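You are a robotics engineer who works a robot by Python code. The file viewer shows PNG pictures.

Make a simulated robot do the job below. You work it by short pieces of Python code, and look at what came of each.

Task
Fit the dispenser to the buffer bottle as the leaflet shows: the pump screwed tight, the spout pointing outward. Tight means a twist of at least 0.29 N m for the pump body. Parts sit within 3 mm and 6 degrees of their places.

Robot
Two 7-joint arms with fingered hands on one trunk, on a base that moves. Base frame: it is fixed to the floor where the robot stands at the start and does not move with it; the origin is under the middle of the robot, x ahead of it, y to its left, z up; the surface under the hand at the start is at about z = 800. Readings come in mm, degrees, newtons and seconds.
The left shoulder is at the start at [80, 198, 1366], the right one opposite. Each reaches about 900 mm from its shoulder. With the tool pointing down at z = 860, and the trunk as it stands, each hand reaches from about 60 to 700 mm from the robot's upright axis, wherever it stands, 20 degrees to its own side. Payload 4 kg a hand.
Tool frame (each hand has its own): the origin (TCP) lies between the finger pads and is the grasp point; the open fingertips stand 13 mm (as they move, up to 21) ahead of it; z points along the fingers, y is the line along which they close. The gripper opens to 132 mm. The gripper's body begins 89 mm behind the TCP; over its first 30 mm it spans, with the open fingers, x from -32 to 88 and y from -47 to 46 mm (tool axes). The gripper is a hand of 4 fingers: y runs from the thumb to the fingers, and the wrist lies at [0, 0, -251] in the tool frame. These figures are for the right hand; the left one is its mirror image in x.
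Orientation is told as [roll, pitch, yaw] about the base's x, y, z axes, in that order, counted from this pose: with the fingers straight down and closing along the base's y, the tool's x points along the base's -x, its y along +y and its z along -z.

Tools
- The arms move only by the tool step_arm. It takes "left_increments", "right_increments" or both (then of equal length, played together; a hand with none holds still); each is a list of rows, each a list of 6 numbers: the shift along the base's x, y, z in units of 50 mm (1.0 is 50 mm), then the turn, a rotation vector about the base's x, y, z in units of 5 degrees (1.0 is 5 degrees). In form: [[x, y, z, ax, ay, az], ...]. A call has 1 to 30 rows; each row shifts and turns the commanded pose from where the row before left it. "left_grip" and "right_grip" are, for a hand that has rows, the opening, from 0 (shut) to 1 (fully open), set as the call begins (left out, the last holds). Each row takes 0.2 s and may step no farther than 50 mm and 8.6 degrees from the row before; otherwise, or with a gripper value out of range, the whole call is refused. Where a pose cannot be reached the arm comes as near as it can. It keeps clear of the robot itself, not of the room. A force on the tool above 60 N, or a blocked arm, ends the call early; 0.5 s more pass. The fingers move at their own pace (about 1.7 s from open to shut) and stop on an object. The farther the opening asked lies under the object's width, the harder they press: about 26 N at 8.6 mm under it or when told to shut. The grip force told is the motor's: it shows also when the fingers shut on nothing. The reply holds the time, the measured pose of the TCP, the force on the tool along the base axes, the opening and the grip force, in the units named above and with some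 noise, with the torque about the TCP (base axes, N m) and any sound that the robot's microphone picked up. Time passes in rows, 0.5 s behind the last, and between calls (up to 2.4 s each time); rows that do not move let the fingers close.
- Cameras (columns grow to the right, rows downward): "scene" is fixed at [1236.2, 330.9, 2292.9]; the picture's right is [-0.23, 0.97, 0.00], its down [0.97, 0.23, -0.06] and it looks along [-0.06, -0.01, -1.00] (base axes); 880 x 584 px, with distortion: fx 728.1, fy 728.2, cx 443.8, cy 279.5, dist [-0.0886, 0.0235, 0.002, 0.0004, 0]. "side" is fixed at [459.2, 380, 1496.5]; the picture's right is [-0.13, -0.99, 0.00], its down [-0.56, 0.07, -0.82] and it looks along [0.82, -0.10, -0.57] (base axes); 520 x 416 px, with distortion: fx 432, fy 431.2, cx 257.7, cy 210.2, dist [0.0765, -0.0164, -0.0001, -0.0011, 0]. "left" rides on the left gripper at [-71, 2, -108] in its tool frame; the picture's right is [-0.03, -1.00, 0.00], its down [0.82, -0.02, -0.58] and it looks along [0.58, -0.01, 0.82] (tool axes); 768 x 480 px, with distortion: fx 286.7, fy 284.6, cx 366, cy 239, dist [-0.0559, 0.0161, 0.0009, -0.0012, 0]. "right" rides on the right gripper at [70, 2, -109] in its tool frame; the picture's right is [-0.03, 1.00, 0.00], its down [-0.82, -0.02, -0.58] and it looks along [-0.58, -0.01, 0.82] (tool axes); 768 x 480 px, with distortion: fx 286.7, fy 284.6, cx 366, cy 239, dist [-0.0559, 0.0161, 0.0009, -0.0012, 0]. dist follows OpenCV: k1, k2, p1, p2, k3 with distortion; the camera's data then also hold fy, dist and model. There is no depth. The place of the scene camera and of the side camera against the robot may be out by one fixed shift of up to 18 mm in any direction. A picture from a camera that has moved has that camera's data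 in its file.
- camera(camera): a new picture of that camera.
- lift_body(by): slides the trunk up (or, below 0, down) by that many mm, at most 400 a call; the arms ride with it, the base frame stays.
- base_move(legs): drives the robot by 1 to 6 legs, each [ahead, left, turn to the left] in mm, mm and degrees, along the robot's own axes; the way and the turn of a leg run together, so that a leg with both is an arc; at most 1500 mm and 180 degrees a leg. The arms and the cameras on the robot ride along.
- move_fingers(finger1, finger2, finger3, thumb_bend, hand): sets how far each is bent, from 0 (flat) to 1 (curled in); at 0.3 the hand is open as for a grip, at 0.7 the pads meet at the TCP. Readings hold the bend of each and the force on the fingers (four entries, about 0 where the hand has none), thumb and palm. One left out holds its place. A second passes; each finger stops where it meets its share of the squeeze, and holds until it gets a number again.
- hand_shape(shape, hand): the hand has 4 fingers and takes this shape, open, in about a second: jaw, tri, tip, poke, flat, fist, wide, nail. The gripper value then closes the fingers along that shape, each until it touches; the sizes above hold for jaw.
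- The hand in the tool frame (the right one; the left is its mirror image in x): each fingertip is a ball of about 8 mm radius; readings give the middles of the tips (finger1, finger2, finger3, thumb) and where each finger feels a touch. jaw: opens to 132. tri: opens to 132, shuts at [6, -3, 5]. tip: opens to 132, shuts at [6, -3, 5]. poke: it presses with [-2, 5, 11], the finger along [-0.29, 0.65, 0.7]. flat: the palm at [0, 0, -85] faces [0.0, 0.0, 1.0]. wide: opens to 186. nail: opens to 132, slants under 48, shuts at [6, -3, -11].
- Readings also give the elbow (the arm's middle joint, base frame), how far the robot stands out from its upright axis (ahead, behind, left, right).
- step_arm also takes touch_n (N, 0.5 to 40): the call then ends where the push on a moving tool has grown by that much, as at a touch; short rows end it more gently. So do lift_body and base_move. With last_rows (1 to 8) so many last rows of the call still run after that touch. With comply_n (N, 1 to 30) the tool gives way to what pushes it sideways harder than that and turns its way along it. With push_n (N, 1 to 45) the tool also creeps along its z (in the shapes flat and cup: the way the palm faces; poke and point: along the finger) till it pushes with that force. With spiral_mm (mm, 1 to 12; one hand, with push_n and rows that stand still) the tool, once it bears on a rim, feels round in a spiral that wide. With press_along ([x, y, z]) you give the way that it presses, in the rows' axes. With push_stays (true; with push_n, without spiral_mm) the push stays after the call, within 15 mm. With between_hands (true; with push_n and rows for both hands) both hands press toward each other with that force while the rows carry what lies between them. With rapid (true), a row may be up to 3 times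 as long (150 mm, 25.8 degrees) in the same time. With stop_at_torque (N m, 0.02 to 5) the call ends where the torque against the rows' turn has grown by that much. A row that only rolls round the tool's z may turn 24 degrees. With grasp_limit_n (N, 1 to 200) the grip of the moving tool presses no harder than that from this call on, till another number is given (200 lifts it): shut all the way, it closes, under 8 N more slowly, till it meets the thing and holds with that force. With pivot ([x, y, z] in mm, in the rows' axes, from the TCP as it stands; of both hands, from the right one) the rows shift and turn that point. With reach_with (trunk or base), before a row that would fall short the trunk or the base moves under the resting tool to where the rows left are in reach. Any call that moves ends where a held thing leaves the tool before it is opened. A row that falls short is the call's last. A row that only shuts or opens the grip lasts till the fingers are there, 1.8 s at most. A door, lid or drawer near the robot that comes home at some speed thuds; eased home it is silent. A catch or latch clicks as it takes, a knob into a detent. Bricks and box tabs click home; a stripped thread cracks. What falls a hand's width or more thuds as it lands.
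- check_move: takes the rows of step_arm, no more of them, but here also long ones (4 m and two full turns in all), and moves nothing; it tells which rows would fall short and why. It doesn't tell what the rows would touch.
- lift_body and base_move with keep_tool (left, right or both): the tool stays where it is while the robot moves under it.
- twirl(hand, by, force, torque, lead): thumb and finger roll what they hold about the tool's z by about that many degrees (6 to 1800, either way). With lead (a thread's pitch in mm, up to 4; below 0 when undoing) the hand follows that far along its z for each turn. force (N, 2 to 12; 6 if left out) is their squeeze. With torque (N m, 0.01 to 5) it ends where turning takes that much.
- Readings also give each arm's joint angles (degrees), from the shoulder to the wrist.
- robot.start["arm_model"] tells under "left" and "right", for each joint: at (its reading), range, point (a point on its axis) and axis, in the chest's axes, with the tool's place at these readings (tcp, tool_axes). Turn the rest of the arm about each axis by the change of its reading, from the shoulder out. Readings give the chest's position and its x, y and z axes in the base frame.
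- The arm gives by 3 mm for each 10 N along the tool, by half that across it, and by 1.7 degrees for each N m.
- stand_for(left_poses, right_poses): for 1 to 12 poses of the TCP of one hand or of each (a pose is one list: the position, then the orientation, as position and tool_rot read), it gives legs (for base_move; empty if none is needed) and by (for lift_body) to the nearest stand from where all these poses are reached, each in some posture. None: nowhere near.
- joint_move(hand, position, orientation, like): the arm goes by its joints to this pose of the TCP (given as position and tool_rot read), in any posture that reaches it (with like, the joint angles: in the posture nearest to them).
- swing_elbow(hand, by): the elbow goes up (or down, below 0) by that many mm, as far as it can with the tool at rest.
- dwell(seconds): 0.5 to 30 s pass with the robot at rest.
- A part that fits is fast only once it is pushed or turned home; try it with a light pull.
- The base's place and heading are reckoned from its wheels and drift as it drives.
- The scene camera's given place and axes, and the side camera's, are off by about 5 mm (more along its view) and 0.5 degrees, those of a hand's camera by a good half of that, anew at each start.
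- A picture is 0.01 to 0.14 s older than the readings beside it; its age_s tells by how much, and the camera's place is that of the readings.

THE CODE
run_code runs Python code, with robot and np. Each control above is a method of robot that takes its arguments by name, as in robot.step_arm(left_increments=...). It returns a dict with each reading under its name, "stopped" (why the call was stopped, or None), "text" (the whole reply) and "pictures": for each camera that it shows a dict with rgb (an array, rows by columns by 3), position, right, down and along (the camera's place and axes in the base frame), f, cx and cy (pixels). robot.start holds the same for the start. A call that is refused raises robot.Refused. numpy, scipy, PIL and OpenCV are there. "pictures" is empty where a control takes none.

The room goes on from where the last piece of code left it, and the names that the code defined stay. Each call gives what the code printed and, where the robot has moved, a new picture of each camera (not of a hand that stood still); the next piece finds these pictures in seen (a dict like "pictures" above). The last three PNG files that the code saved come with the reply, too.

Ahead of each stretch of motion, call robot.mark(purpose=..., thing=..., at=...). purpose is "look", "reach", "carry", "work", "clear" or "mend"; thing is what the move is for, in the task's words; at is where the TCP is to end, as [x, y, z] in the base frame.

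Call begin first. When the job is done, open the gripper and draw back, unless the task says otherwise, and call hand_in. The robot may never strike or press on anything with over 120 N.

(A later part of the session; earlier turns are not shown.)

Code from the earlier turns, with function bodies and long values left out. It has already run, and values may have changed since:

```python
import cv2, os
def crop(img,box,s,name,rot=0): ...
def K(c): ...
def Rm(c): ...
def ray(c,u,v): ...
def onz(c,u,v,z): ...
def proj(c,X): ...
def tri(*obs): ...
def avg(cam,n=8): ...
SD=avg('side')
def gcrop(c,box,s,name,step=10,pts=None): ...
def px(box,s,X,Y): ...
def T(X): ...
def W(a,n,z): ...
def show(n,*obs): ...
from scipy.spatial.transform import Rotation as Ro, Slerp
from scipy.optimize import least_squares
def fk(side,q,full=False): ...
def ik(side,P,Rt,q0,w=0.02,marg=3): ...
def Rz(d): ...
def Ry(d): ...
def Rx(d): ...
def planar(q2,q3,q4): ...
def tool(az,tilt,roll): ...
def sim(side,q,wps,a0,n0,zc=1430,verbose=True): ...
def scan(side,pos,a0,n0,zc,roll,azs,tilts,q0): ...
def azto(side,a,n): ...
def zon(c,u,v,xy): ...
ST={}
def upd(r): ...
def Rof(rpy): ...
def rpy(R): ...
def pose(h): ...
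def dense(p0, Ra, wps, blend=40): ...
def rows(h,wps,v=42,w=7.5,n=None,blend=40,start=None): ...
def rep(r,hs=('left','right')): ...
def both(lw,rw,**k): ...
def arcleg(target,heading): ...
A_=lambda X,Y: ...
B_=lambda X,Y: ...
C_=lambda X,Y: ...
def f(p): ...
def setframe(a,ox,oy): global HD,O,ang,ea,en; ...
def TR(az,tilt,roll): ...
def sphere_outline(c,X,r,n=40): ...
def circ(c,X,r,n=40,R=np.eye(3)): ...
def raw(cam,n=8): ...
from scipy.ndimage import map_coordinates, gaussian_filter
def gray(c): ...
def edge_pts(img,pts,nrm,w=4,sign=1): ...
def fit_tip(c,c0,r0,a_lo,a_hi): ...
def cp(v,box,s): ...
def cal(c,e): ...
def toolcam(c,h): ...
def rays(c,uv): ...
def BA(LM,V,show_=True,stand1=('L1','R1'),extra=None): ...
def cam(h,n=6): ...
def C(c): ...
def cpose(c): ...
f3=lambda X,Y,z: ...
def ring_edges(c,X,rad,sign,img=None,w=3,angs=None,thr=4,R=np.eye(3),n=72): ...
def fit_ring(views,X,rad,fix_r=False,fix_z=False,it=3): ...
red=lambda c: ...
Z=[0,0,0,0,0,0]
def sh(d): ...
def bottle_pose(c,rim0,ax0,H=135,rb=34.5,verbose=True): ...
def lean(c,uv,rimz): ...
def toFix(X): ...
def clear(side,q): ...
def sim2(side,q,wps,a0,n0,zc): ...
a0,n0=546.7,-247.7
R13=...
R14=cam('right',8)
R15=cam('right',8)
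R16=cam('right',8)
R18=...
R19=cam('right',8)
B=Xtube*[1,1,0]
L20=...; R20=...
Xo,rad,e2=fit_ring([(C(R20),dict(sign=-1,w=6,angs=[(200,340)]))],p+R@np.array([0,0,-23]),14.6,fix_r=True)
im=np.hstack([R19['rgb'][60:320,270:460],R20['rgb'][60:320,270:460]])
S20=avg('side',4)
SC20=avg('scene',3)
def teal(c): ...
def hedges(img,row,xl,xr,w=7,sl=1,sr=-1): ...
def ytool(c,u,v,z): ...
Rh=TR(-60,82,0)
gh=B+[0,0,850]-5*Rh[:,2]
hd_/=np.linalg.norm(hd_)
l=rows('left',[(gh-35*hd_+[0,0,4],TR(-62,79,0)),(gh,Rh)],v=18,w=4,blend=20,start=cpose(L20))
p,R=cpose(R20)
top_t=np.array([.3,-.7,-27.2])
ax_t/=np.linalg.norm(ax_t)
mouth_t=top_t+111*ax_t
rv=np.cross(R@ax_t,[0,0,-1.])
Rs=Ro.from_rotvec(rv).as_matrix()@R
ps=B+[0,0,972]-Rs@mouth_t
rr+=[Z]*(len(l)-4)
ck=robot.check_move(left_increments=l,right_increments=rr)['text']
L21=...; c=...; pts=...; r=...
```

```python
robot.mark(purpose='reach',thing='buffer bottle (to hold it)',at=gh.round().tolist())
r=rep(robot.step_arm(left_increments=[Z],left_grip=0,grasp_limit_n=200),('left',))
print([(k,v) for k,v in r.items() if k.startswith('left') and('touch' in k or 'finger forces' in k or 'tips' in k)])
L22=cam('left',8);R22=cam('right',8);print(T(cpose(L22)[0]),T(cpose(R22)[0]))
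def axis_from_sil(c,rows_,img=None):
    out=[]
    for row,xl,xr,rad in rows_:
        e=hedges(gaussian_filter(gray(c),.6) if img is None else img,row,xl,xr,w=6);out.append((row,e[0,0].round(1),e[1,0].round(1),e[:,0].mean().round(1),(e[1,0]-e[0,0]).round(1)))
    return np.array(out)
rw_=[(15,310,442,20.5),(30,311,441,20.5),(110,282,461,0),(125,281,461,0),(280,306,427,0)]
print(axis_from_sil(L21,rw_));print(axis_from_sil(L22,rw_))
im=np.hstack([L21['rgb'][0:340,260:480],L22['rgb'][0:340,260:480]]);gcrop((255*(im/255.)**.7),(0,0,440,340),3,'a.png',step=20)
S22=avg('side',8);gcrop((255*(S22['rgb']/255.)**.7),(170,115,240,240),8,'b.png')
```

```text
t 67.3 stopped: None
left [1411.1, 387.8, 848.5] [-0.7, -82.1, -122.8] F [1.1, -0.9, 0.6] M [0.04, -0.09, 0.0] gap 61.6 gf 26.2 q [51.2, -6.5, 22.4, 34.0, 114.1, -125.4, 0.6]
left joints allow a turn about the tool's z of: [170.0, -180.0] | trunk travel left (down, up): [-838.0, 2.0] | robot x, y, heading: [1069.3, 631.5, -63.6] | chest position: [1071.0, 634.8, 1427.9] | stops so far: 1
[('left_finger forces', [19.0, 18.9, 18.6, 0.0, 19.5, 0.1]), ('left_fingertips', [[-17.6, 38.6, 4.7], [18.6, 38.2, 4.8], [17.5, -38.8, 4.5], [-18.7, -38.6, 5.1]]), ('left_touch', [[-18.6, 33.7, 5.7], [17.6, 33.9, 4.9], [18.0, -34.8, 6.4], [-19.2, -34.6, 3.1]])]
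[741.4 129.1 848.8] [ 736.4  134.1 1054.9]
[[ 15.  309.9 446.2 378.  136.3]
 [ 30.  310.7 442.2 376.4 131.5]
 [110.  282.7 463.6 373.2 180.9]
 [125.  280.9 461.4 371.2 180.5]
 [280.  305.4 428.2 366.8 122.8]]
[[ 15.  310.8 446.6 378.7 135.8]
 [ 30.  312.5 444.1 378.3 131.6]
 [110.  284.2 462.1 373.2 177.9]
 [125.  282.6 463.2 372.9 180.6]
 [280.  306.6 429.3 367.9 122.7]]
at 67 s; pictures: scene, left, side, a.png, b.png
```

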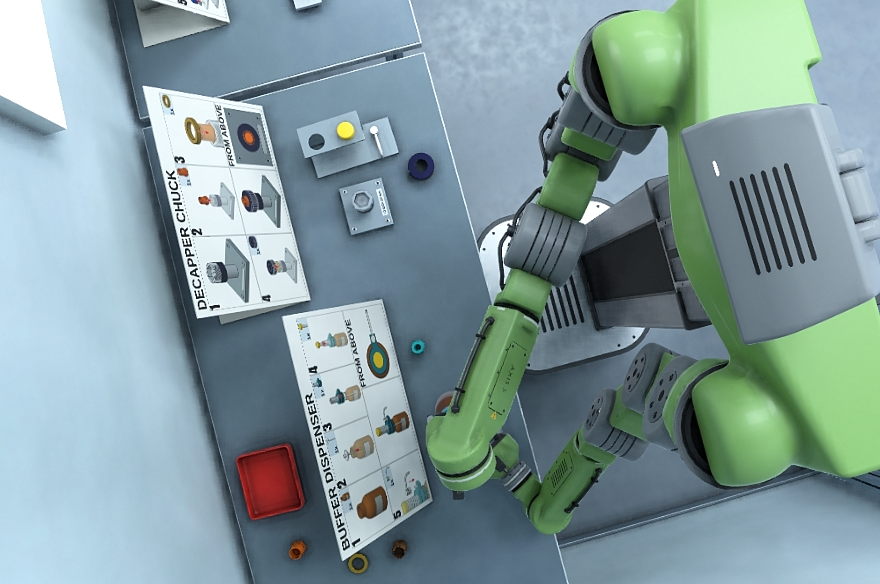

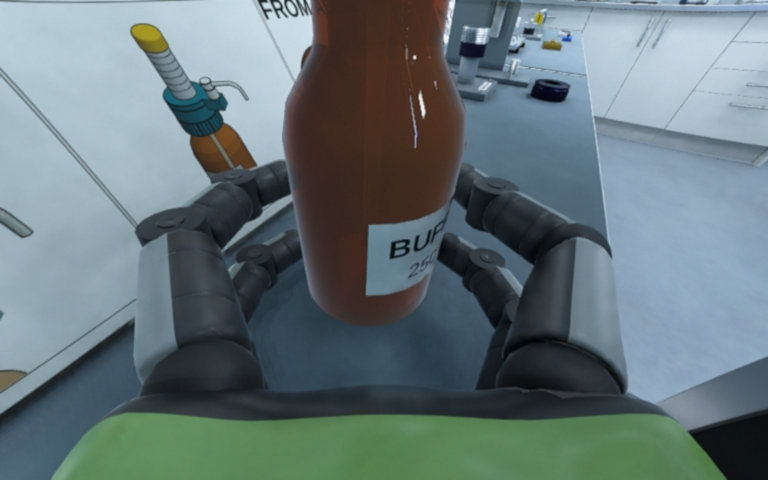

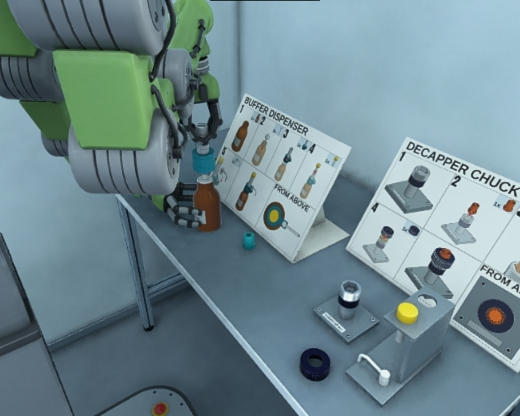

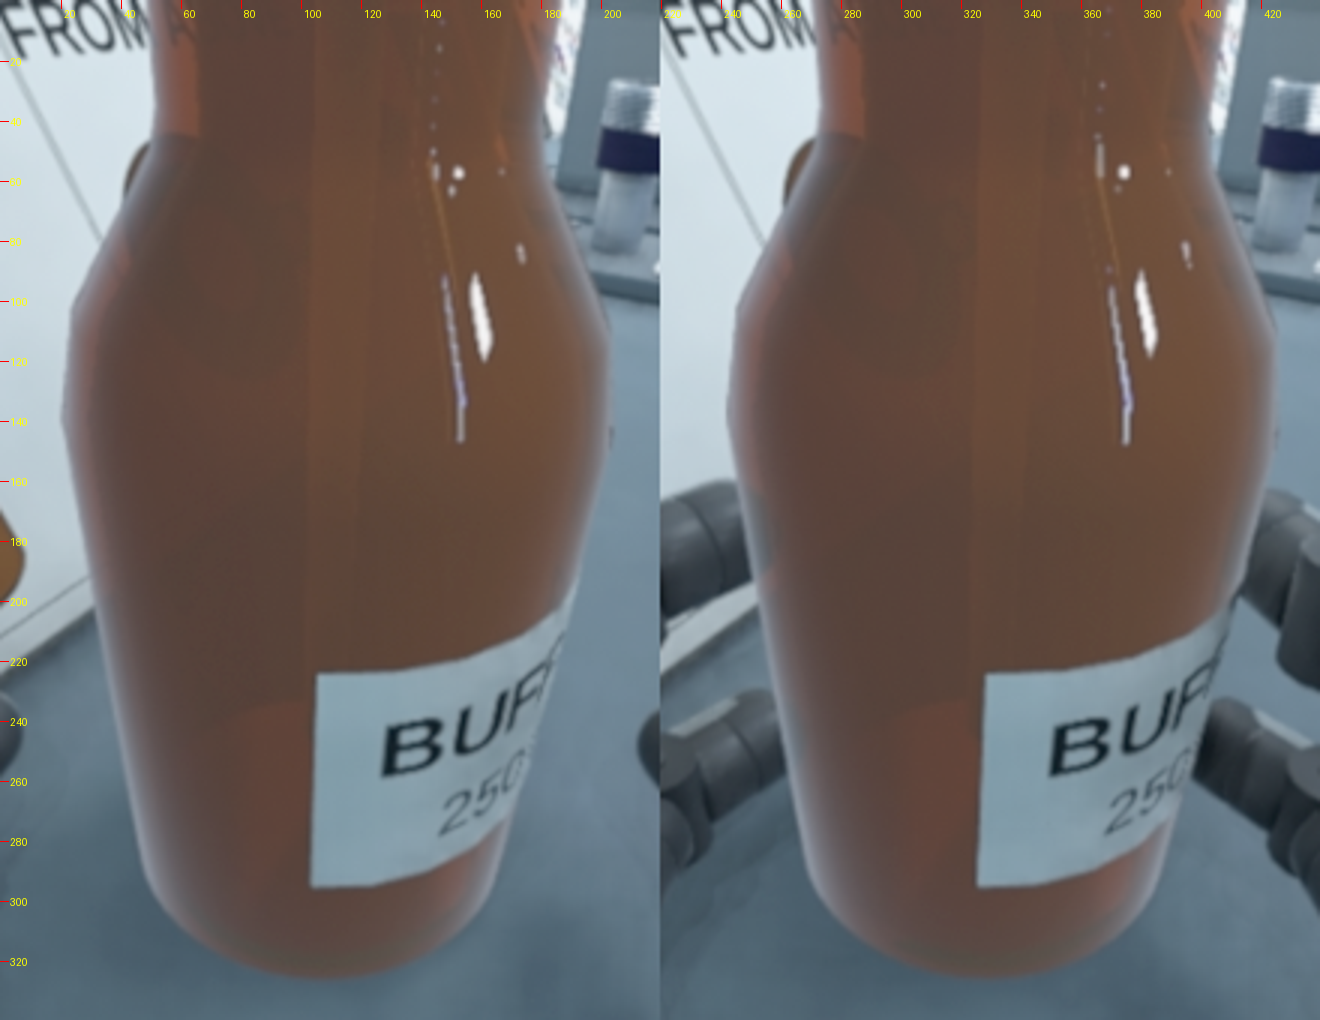

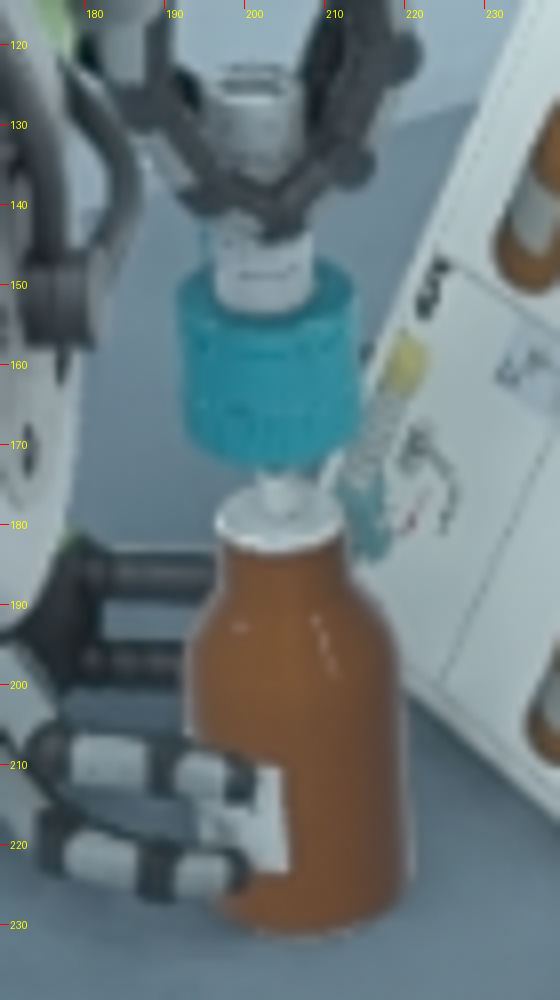

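```python
B=B+cpose(L22)[1]@np.array([0,-.5,0]);B[2]=0
ln=proj(SD,[toFix(B+[0,0,z]) for z in np.arange(800,1100,2.)]);zs=np.arange(800,1100,2.)
def off(row,u): 
    u0=np.interp(row,ln[::-1,1],ln[::-1,0]);z=np.interp(row,ln[::-1,1],zs[::-1]);D=np.linalg.norm(toFix(B+[0,0,z])-SD['position']);return round(z),round((u-u0)*D/432,1)
for row,xl,xr,img in ((200,193,219,red(S22)),(203,193.3,219.3,red(S22)),(185,197.3,212.5,red(S22)),(186,197.3,212.5,red(S22)),(180,196.5,212,gray(S22)),(167,192.5,214.3,teal(S22)),(164,192.3,214.2,teal(S22)),(160,192,214,teal(S22)),(156,191.7,214,teal(S22)),(153,191.6,214,teal(S22)),(150,196.3,208.5,teal(S22)),(127,194.7,207,gray(S22))):
    e=hedges(img,row,xl,xr,w=1.8);print(row,e[:,0].round(1),e[:,3],off(row,e[:,0].mean()))
p,R=cpose(R22);print('mouth',T(p+R@mouth_t),'B',T(B),'lean',np.degrees(R@ax_t))
for row in (146,152,164):
    k=(row-155)*.3;e=hedges(teal(R22),row,318-k,400+k,w=4);print(row,e[:,0].round(1),ytool(R22,e[:,0].mean(),row,70))
```

```text
200 [193.6 219.2] [0. 0.] (878, np.float64(-3.1))
203 [193.6 219.3] [0. 0.] (868, np.float64(-3.7))
185 [197.8 212.9] [0. 0.] (923, np.float64(-2.7))
186 [198.1 213.1] [0. 0.] (920, np.float64(-2.3))
180 [196.4 212.3] [0. 0.] (938, np.float64(-4.2))
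167 [193.4 213.6] [0. 0.] (975, np.float64(-3.6))
164 [193.2 214. ] [0. 0.] (983, np.float64(-2.8))
160 [193.3 213.2] [0. 0.] (994, np.float64(-2.8))
156 [192.7 212.7] [0. 0.] (1005, np.float64(-3.3))
153 [192.3 212.7] [0. 0.] (1013, np.float64(-3.2))
150 [195.8 209.4] [0. 0.] (1021, np.float64(-2.4))
127 [194.7 207.4] [0. 0.] (1080, np.float64(-1.5))
mouth [736.9 132.4 971.1] B [736.2 132.2   0. ] lean [ -0.1   0.1 -57.3]
146 [318.5 394.5] [15.5 -4.1 70. ]
152 [318.1 398.2] [11.7 -3.2 70. ]
164 [315.8 398.7] [ 3.8 -4.1 70. ]
at 67 s; pictures: none, as the robot has not moved
```

```python
d=(B-(p+R@mouth_t))*[1,1,0]
robot.mark(purpose='carry',thing='pump body',at=(B+[0,0,1020]).round().tolist())
r=rep(robot.step_arm(right_increments=[sh(d+[0,0,-8]),sh([0,0,-8]),sh([0,0,-6])]+[sh([0,0,-2])]*14,touch_n=3.5))
R23=cam('right',8);L23=cam('left',8);p,R=cpose(R23);print('mouth',T(p+R@mouth_t),'B',T(B),'lean',np.degrees(R@ax_t))
S23=avg('side',8);gcrop((255*(S23['rgb']/255.)**.7),(170,125,240,215),10,'b.png')
im=np.hstack([R22['rgb'][60:320,270:460],R23['rgb'][60:320,270:460]]);gcrop((255*(im/255.)**.7),(0,0,380,260),3.5,'a.png')
```

```text
t 70.0 stopped: stopped in row 10 (right hand): the force on the tool changed by as much as was asked; the commanded pose now lies on the row's line, as far along as the tool got
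left [1410.8, 388.2, 848.5] [-0.6, -82.0, -123.0] F [0.1, 0.1, -0.1] M [0.06, -0.02, 0.0] gap 61.5 gf 25.9 q [51.2, -6.7, 22.5, 34.1, 114.1, -125.4, 0.6]
right [1407.3, 379.3, 1025.7] [2.3, 0.0, -165.5] F [0.8, -0.4, -0.6] M [-0.01, -0.03, 0.03] gap 0.0 gf 26.1 q [-53.1, 1.5, 78.4, 19.1, 136.4, 121.0, -156.8]
right joints allow a turn about the tool's z of: [360.0, -20.0] | trunk travel left (down, up): [-837.0, 3.0] | robot x, y, heading: [1069.3, 631.5, -63.5] | chest position: [1070.8, 635.1, 1427.9] | stops so far: 1 | stopped in row 10 (right hand): the force on the tool changed by as much as was asked; the commanded pose now lies on the row's line, as far along as the tool got
mouth [736.3 131.8 941.1] B [736.2 132.2   0. ] lean [  0.1  -0.4 -57.3]
at 70 s; pictures: scene, right, side, b.png, a.png
```

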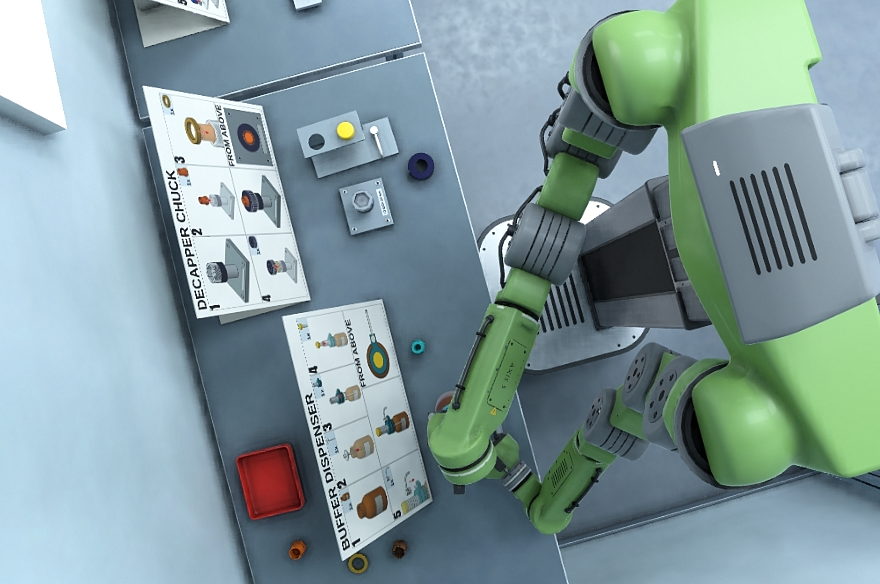

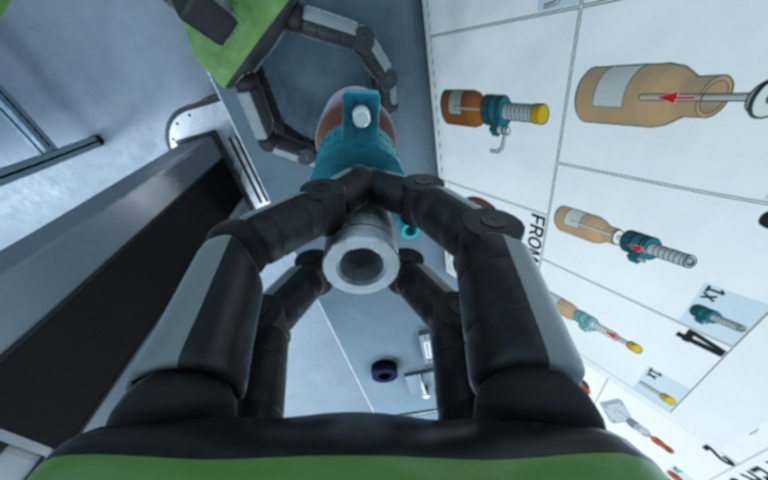

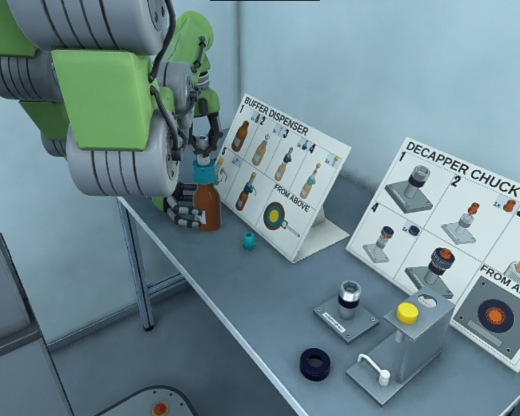

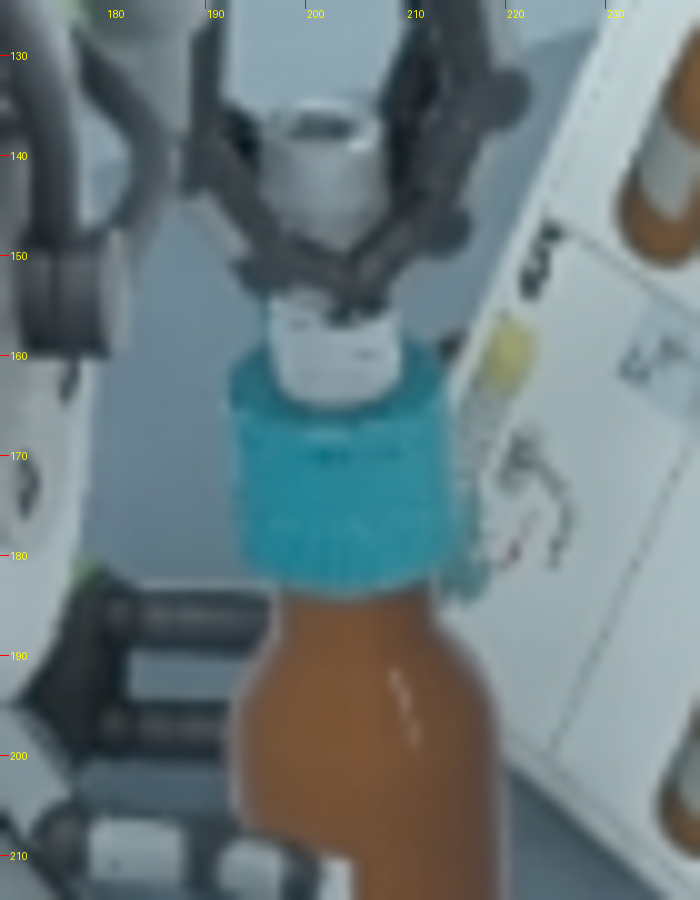

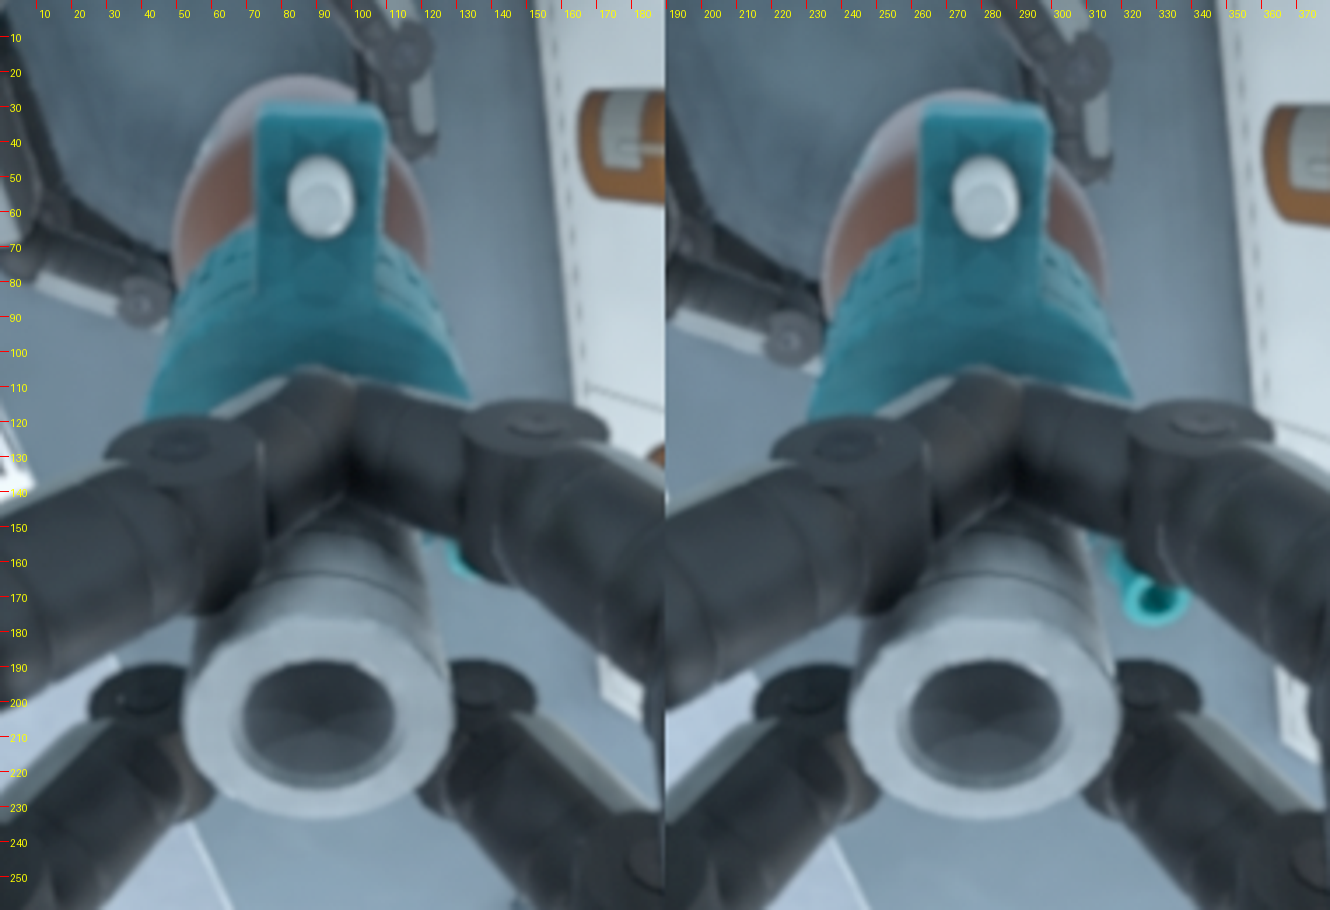

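```python
PZ=np.array([801.5,804,888,898,916,940]);PR=np.array([32.5,34.2,34.2,32.8,20.5,20.5]);zz=np.r_[np.arange(801.5,940,1.)];rz=np.interp(zz,PZ,PR)
def sil_res(c,uv,Bxy):
    d=rays(c,uv);t=(zz[None]-c['position'][2])/d[:,2:3];q=c['position'][:2]+d[:,None,:2]*t[...,None]
    return ((np.linalg.norm(q-Bxy[:2],axis=2)-rz)*286/np.abs(t)).min(1)
def fit_sil(c0,B0,angs,w=4,sign=0):
    c=C(c0);Bx=B0[:2].copy();img=gaussian_filter(gray(c0),.6)
    for it in range(2):
        allp=np.vstack([circ(c,[*Bx,z],r_,n=120) for z,r_ in zip(PZ[:4],PR[:4])]).astype(np.float32)
        hull=cv2.convexHull(allp)[:,0].astype(float);ctr=hull.mean(0)
        tg=np.roll(hull,-1,0)-np.roll(hull,1,0);nr=np.c_[tg[:,1],-tg[:,0]];nr/=np.linalg.norm(nr,axis=1)[:,None];nr*=np.sign(np.sum(nr*(hull-ctr),1))[:,None]
        a=np.degrees(np.arctan2(-nr[:,1],nr[:,0]));k=np.zeros(len(a),bool)
        for lo,hi in angs:k|=((a-lo)%360)<=(hi-lo)
        e=edge_pts(red(c0),hull[k],nr[k],w=w,sign=-1);e=e[(e[:,3]==0)&(e[:,2]>1.5)][:,:2]
        s=least_squares(lambda x:sil_res(c,e,x),Bx,loss='soft_l1',f_scale=.3);Bx=s.x
    p,R=cpose(c0);print(T([*Bx,0]),'rms %.2f'%np.sqrt(np.mean(s.fun**2)),len(e),'tool dx,dy vs B',(R.T@(np.array([*Bx,0])-B))[:2].round(2));return Bx,e
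ims=[]
for c,an in ((R13,[(5,175)]),(R14,[(5,175)]),(R16,[(5,175)]),(R20,[(5,175)]),(R22,[(5,175)]),(R23,[(5,175)])):
    Bx,e=fit_sil(c,B,an)
gcrop((255*(R23['rgb']/255.)**.7),(290,70,430,190),8,'a.png',pts=np.vstack([e]))
p,R=cpose(R23);gcrop((255*(R23['rgb']/255.)**.7),(290,70,430,190),8,'b.png',pts=np.vstack([circ(C(R23),p+R@mouth_t,27.3,n=90),circ(C(R23),p+R@(top_t+66*ax_t),27,n=90)]))
p,R=cpose(R19);gcrop((255*(R19['rgb']/255.)**.7),(290,70,430,190),8,'c.png',pts=np.vstack([circ(C(R19),p+R@np.array([0,1.2,-24+111]),27.3,n=90),circ(C(R19),p+R@np.array([0,1.2,-24+66]),27,n=90)]))
```

```text
[738.8 134.3   0. ] rms 1.02 41 tool dx,dy vs B [-3.  -1.6]
[735.2 133.2   0. ] rms 1.34 55 tool dx,dy vs B [ 0.8 -1.2]
[735.4 132.8   0. ] rms 1.01 51 tool dx,dy vs B [ 0.6 -0.8]
[737.4 132.2   0. ] rms 0.89 49 tool dx,dy vs B [ 1.2 -0.2]
[737.2 131.6   0. ] rms 1.42 37 tool dx,dy vs B [ 0.9 -0.8]
[735.9 130.7   0. ] rms 1.59 28 tool dx,dy vs B [-0.6 -1.4]
at 70 s; pictures: a.png, b.png, c.png
```

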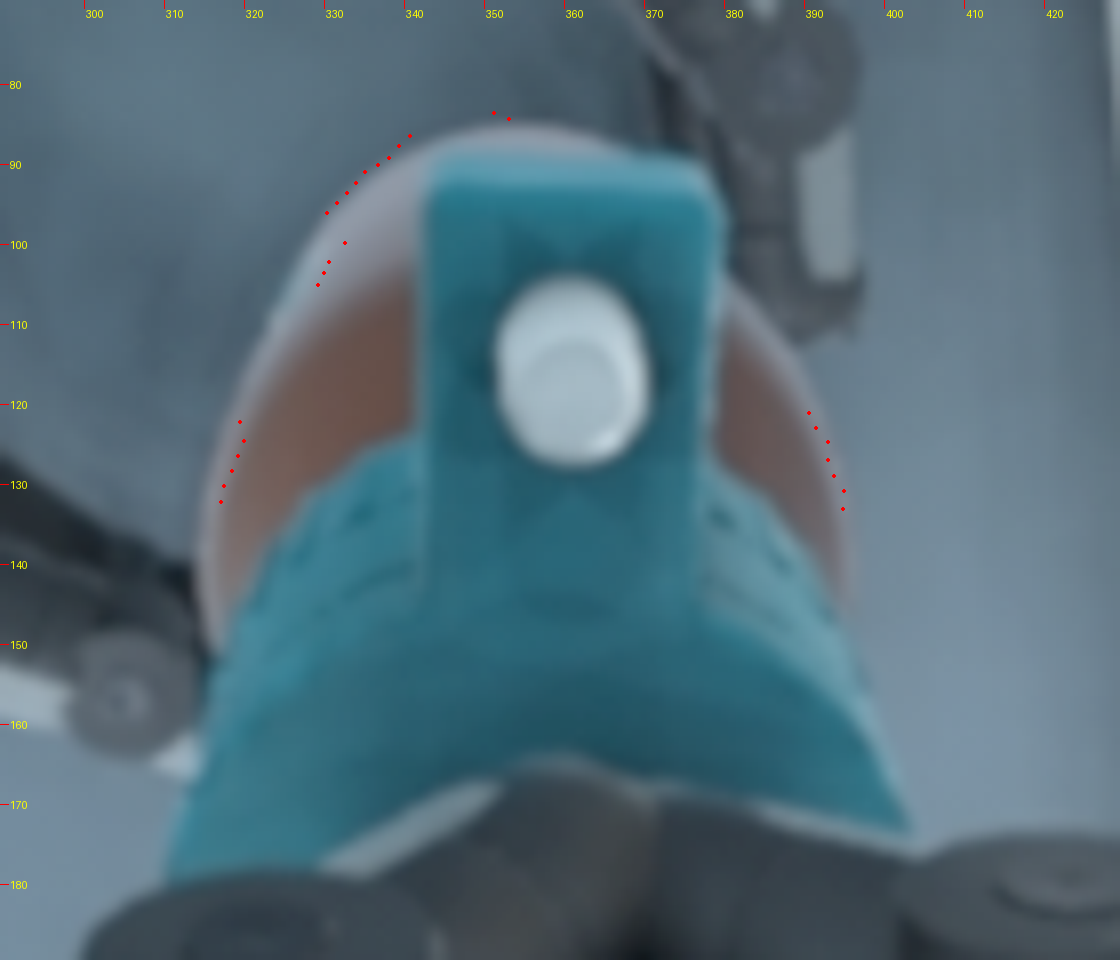

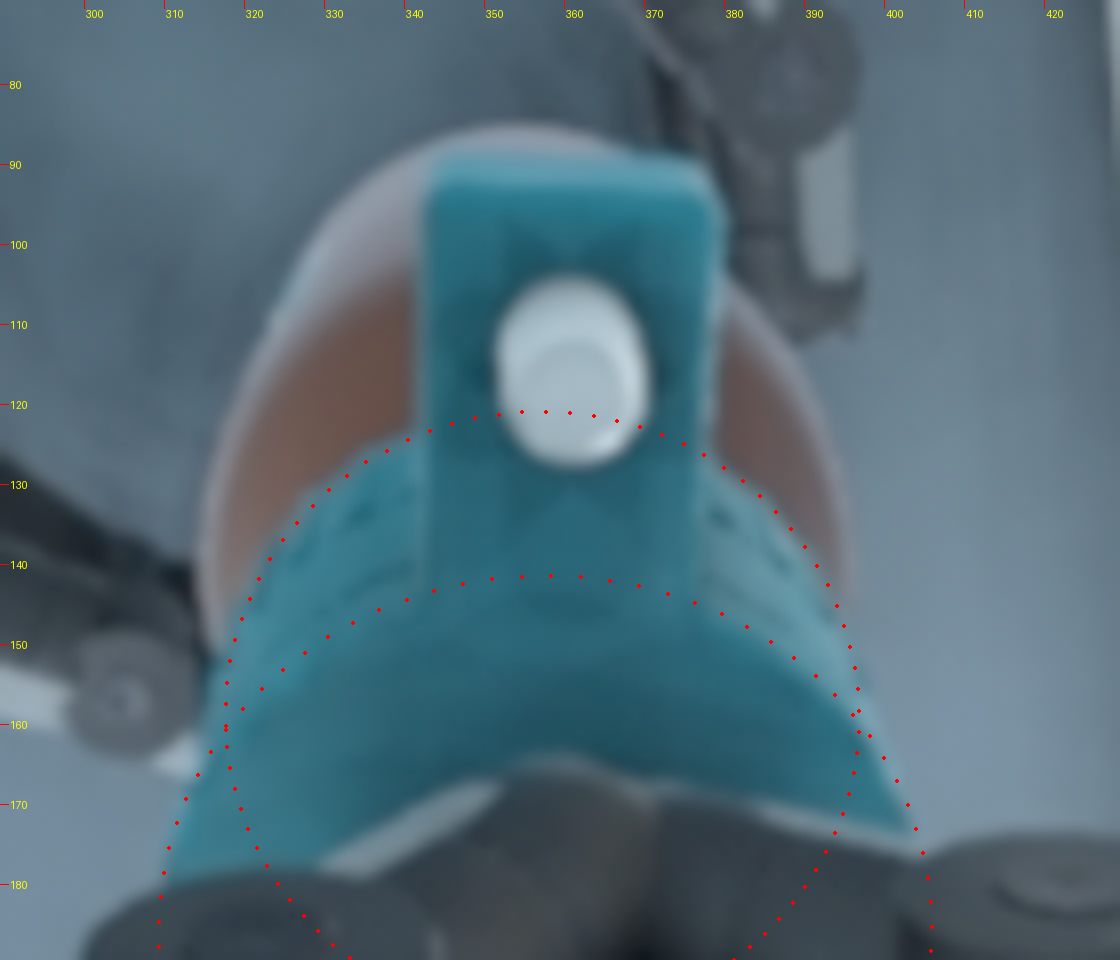

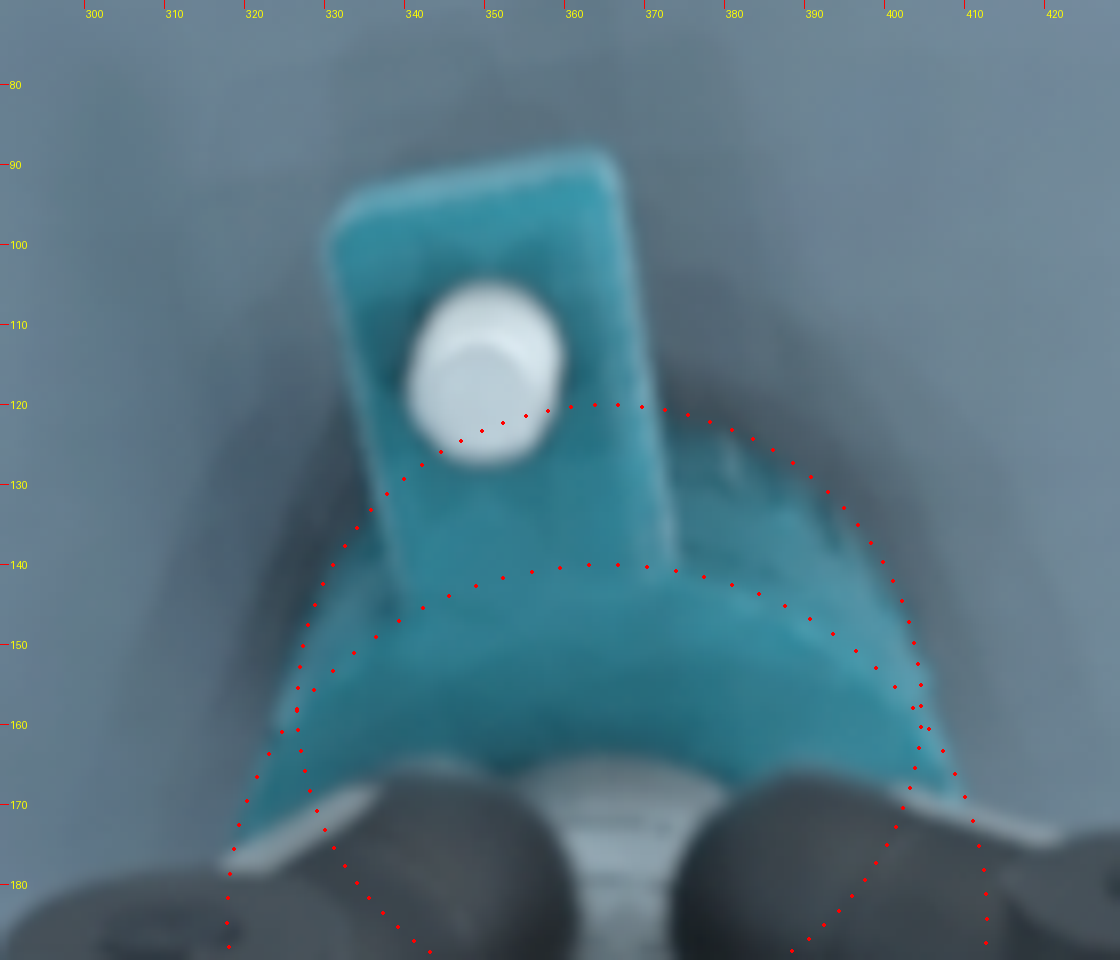

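```python
def fit_sil(c0,B0,angs,w=3,img=None,mask=None):
    c=C(c0);Bx=B0[:2].copy();img=gaussian_filter(c0['rgb'][:,:,0].astype(float),.5) if img is None else img
    for it in range(3):
        allp=np.vstack([circ(c,[*Bx,z],r_,n=150) for z,r_ in zip(PZ[:4],PR[:4])]).astype(np.float32)
        hull=cv2.convexHull(allp)[:,0].astype(float);ctr=hull.mean(0)
        tg=np.roll(hull,-1,0)-np.roll(hull,1,0);nr=np.c_[tg[:,1],-tg[:,0]];nr/=np.linalg.norm(nr,axis=1)[:,None];nr*=np.sign(np.sum(nr*(hull-ctr),1))[:,None]
        a=np.degrees(np.arctan2(-nr[:,1],nr[:,0]));k=np.zeros(len(a),bool)
        for lo,hi in angs:k|=((a-lo)%360)<=(hi-lo)
        e=edge_pts(img,hull[k],nr[k],w=w,sign=-1);e=e[(e[:,3]==0)&(e[:,2]>3)][:,:2]
        s=least_squares(lambda x:sil_res(c,e,x),Bx,loss='soft_l1',f_scale=.3);Bx=s.x
    p,R=cpose(c0);print(T([*Bx,0]),'rms %.2f'%np.sqrt(np.mean(s.fun**2)),len(e),'tool dx,dy vs B',(R.T@(np.array([*Bx,0])-B))[:2].round(2),np.round(R.T@(np.array([*Bx,940])-p),2).tolist());return Bx,e
an=[(0,35),(80,180)]
for c in (R13,R14,R15,R16,R20,R22,R23): Bx,e=fit_sil(c,B,an)
gcrop((255*(R23['rgb']/255.)**.7),(290,70,430,190),8,'a.png',pts=np.vstack([e]))
for c,t0 in ((R18,[0,1,87]),(R19,[0,1.2,87]),(R20,mouth_t),(R22,mouth_t),(R23,mouth_t)):
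    p,R=cpose(c);X,rad,e=fit_ring([(C(c),dict(sign=-1,img=teal(c),w=3,thr=3,angs=[(15,58),(122,165)],n=180))],p+R@np.array(t0,float),27.3,fix_r=True,fix_z=True);print(np.round(R.T@(X-p),2).tolist())
gcrop((255*(R23['rgb']/255.)**.7),(290,70,430,190),8,'b.png',pts=e[0])
```

```text
[735.1 133.1   0. ] rms 0.43 56 tool dx,dy vs B [ 0.8 -1.1] [20.77, -4.74, 135.31]
[734.9 133.    0. ] rms 0.19 57 tool dx,dy vs B [ 1.1 -1.1] [16.62, -0.01, 37.81]
[735.6 132.8   0. ] rms 0.23 57 tool dx,dy vs B [ 0.5 -0.7] [17.81, -1.2, 18.27]
[735.1 132.9   0. ] rms 0.32 56 tool dx,dy vs B [ 0.9 -0.9] [15.41, -0.68, 48.33]
[737.1 132.    0. ] rms 0.29 57 tool dx,dy vs B [ 0.9 -0.4] [0.85, -1.57, 121.61]
[736.9 131.3   0. ] rms 0.28 56 tool dx,dy vs B [ 0.5 -1. ] [0.18, -6.46, 114.79]
[735.7 130.8   0. ] rms 0.50 55 tool dx,dy vs B [-0.7 -1.3] [-0.48, -5.37, 84.81]
ring [856.   76.5 799.2] r 27.30 rms 0.81 [39]
[-0.98, 0.43, 87.0]
ring [855.8  76.7 799.4] r 27.30 rms 0.73 [39]
[-0.76, 0.75, 87.0]
ring [736.3 129.4 977.9] r 27.30 rms 0.65 [41]
[-0.3, -4.13, 83.73]
ring [736.4 132.4 971.1] r 27.30 rms 0.93 [40]
[-0.17, -4.3, 83.74]
ring [736.  131.7 941.1] r 27.30 rms 0.60 [41]
[-0.03, -4.52, 83.73]
at 70 s; pictures: a.png, b.png
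```

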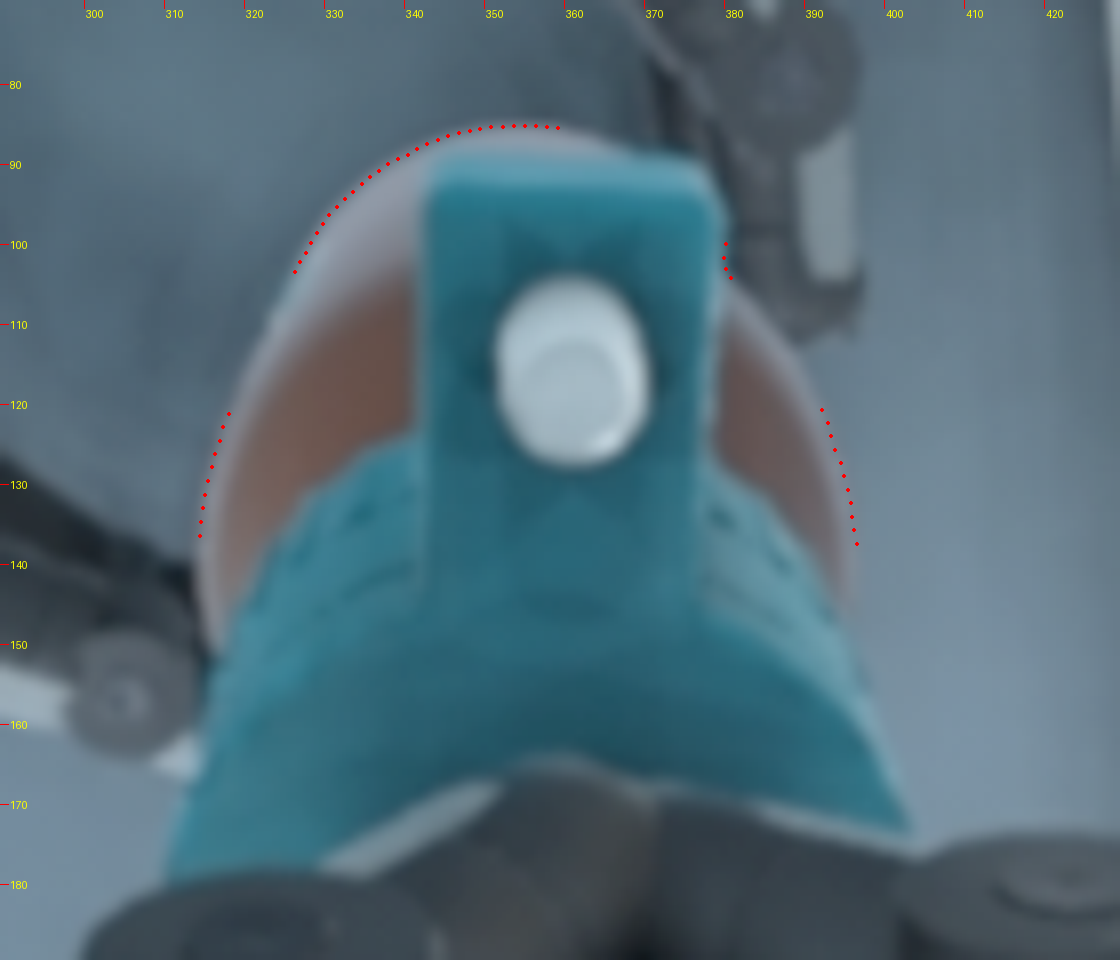

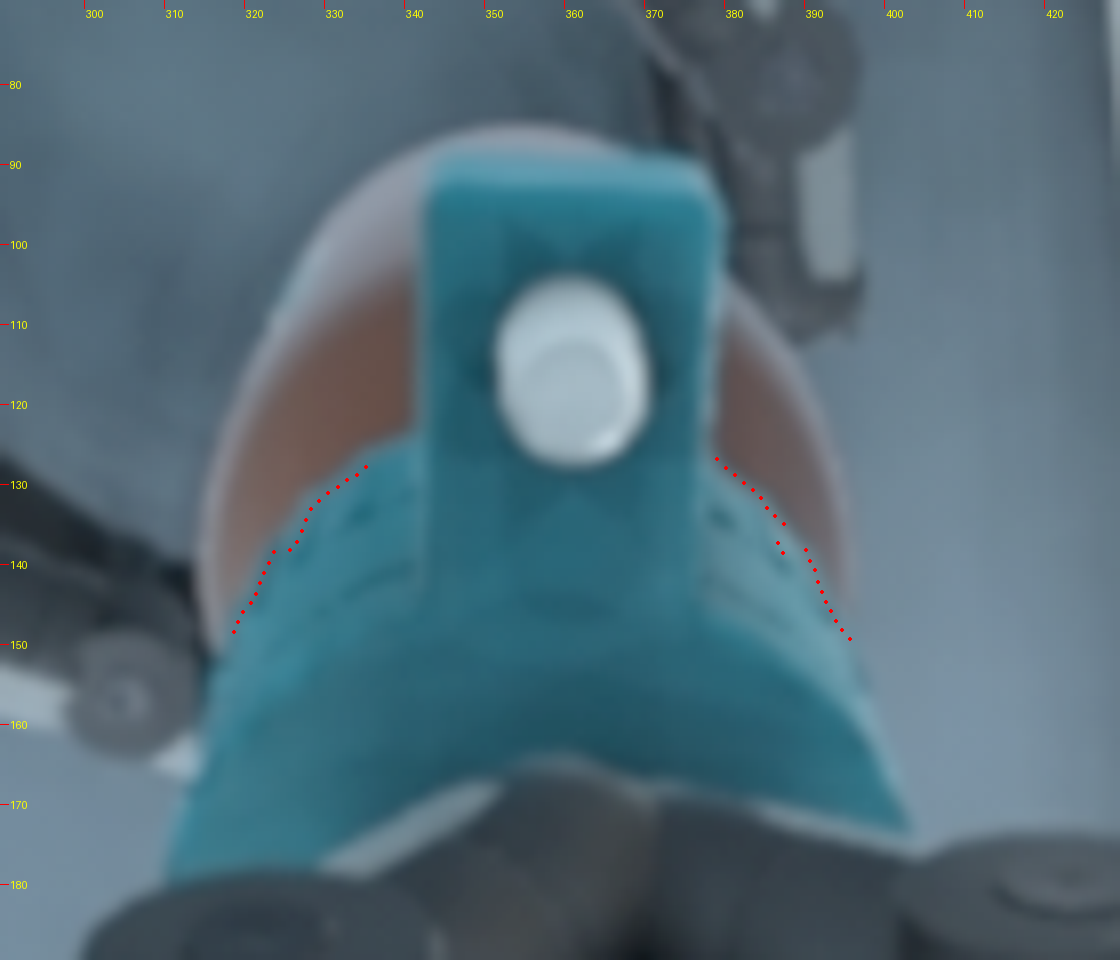

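```python
p,R=cpose(R23);d=R@np.array([-1.9,-.4,0]);d[2]=0
r=rep(robot.step_arm(right_increments=[sh([0,0,1.5]),sh(d),Z]+[sh([0,0,-1.5])]*13,touch_n=4))
R24=cam('right',8);L24=cam('left',8);p,R=cpose(R24);print('mouth',T(p+R@mouth_t),'B',T(B),'lean',np.degrees(R@ax_t))
def relcap(c):
    p,R=cpose(c);X,rad,e=fit_ring([(C(c),dict(sign=-1,img=teal(c),w=3,thr=3,angs=[(15,58),(122,165)],n=180))],p+R@mouth_t,27.3,fix_r=True,fix_z=True)
    Bx,e=fit_sil(c,B,an);o=R.T@(X-np.array([*Bx,X[2]]))+[1.67,-.4,0];print('cap minus neck (tool)',np.round(o,2).tolist());return o
relcap(R24)
S24=avg('side',8);gcrop((255*(S24['rgb']/255.)**.7),(170,125,240,215),10,'b.png')
```

```text
t 72.9 stopped: stopped in row 12 (right hand): the force on the tool changed by as much as was asked; the commanded pose now lies on the row's line, as far along as the tool got
left [1410.9, 388.1, 848.5] [-0.6, -82.0, -123.0] F [-1.1, 0.2, -0.1] M [0.06, -0.09, 0.02] gap 61.5 gf 25.7 q [51.2, -6.7, 22.5, 34.1, 114.0, -125.4, 0.6]
right [1406.8, 378.3, 1018.7] [2.2, -0.2, -165.4] F [0.1, -0.1, -0.4] M [-0.01, 0.06, 0.01] gap 0.0 gf 26.1 q [-53.1, 1.2, 77.6, 19.5, 136.9, 120.2, -156.3]
right joints allow a turn about the tool's z of: [360.0, -20.0] | trunk travel left (down, up): [-837.0, 3.0] | robot x, y, heading: [1069.3, 631.5, -63.6] | chest position: [1070.8, 635.0, 1427.9] | stops so far: 1 | stopped in row 12 (right hand): the force on the tool changed by as much as was asked; the commanded pose now lies on the row's line, as far along as the tool got
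mouth [734.4 130.6 933.9] B [736.2 132.2   0. ] lean [ -0.1  -0.3 -57.3]
ring [733.3 130.3 933.9] r 27.30 rms 0.64 [42]
[735.4 130.3   0. ] rms 0.54 55 tool dx,dy vs B [-1.1 -1.6] [1.19, -4.64, 77.66]
cap minus neck (tool) [-0.38, 0.05, 0.02]
at 73 s; pictures: scene, right, side, b.png
```

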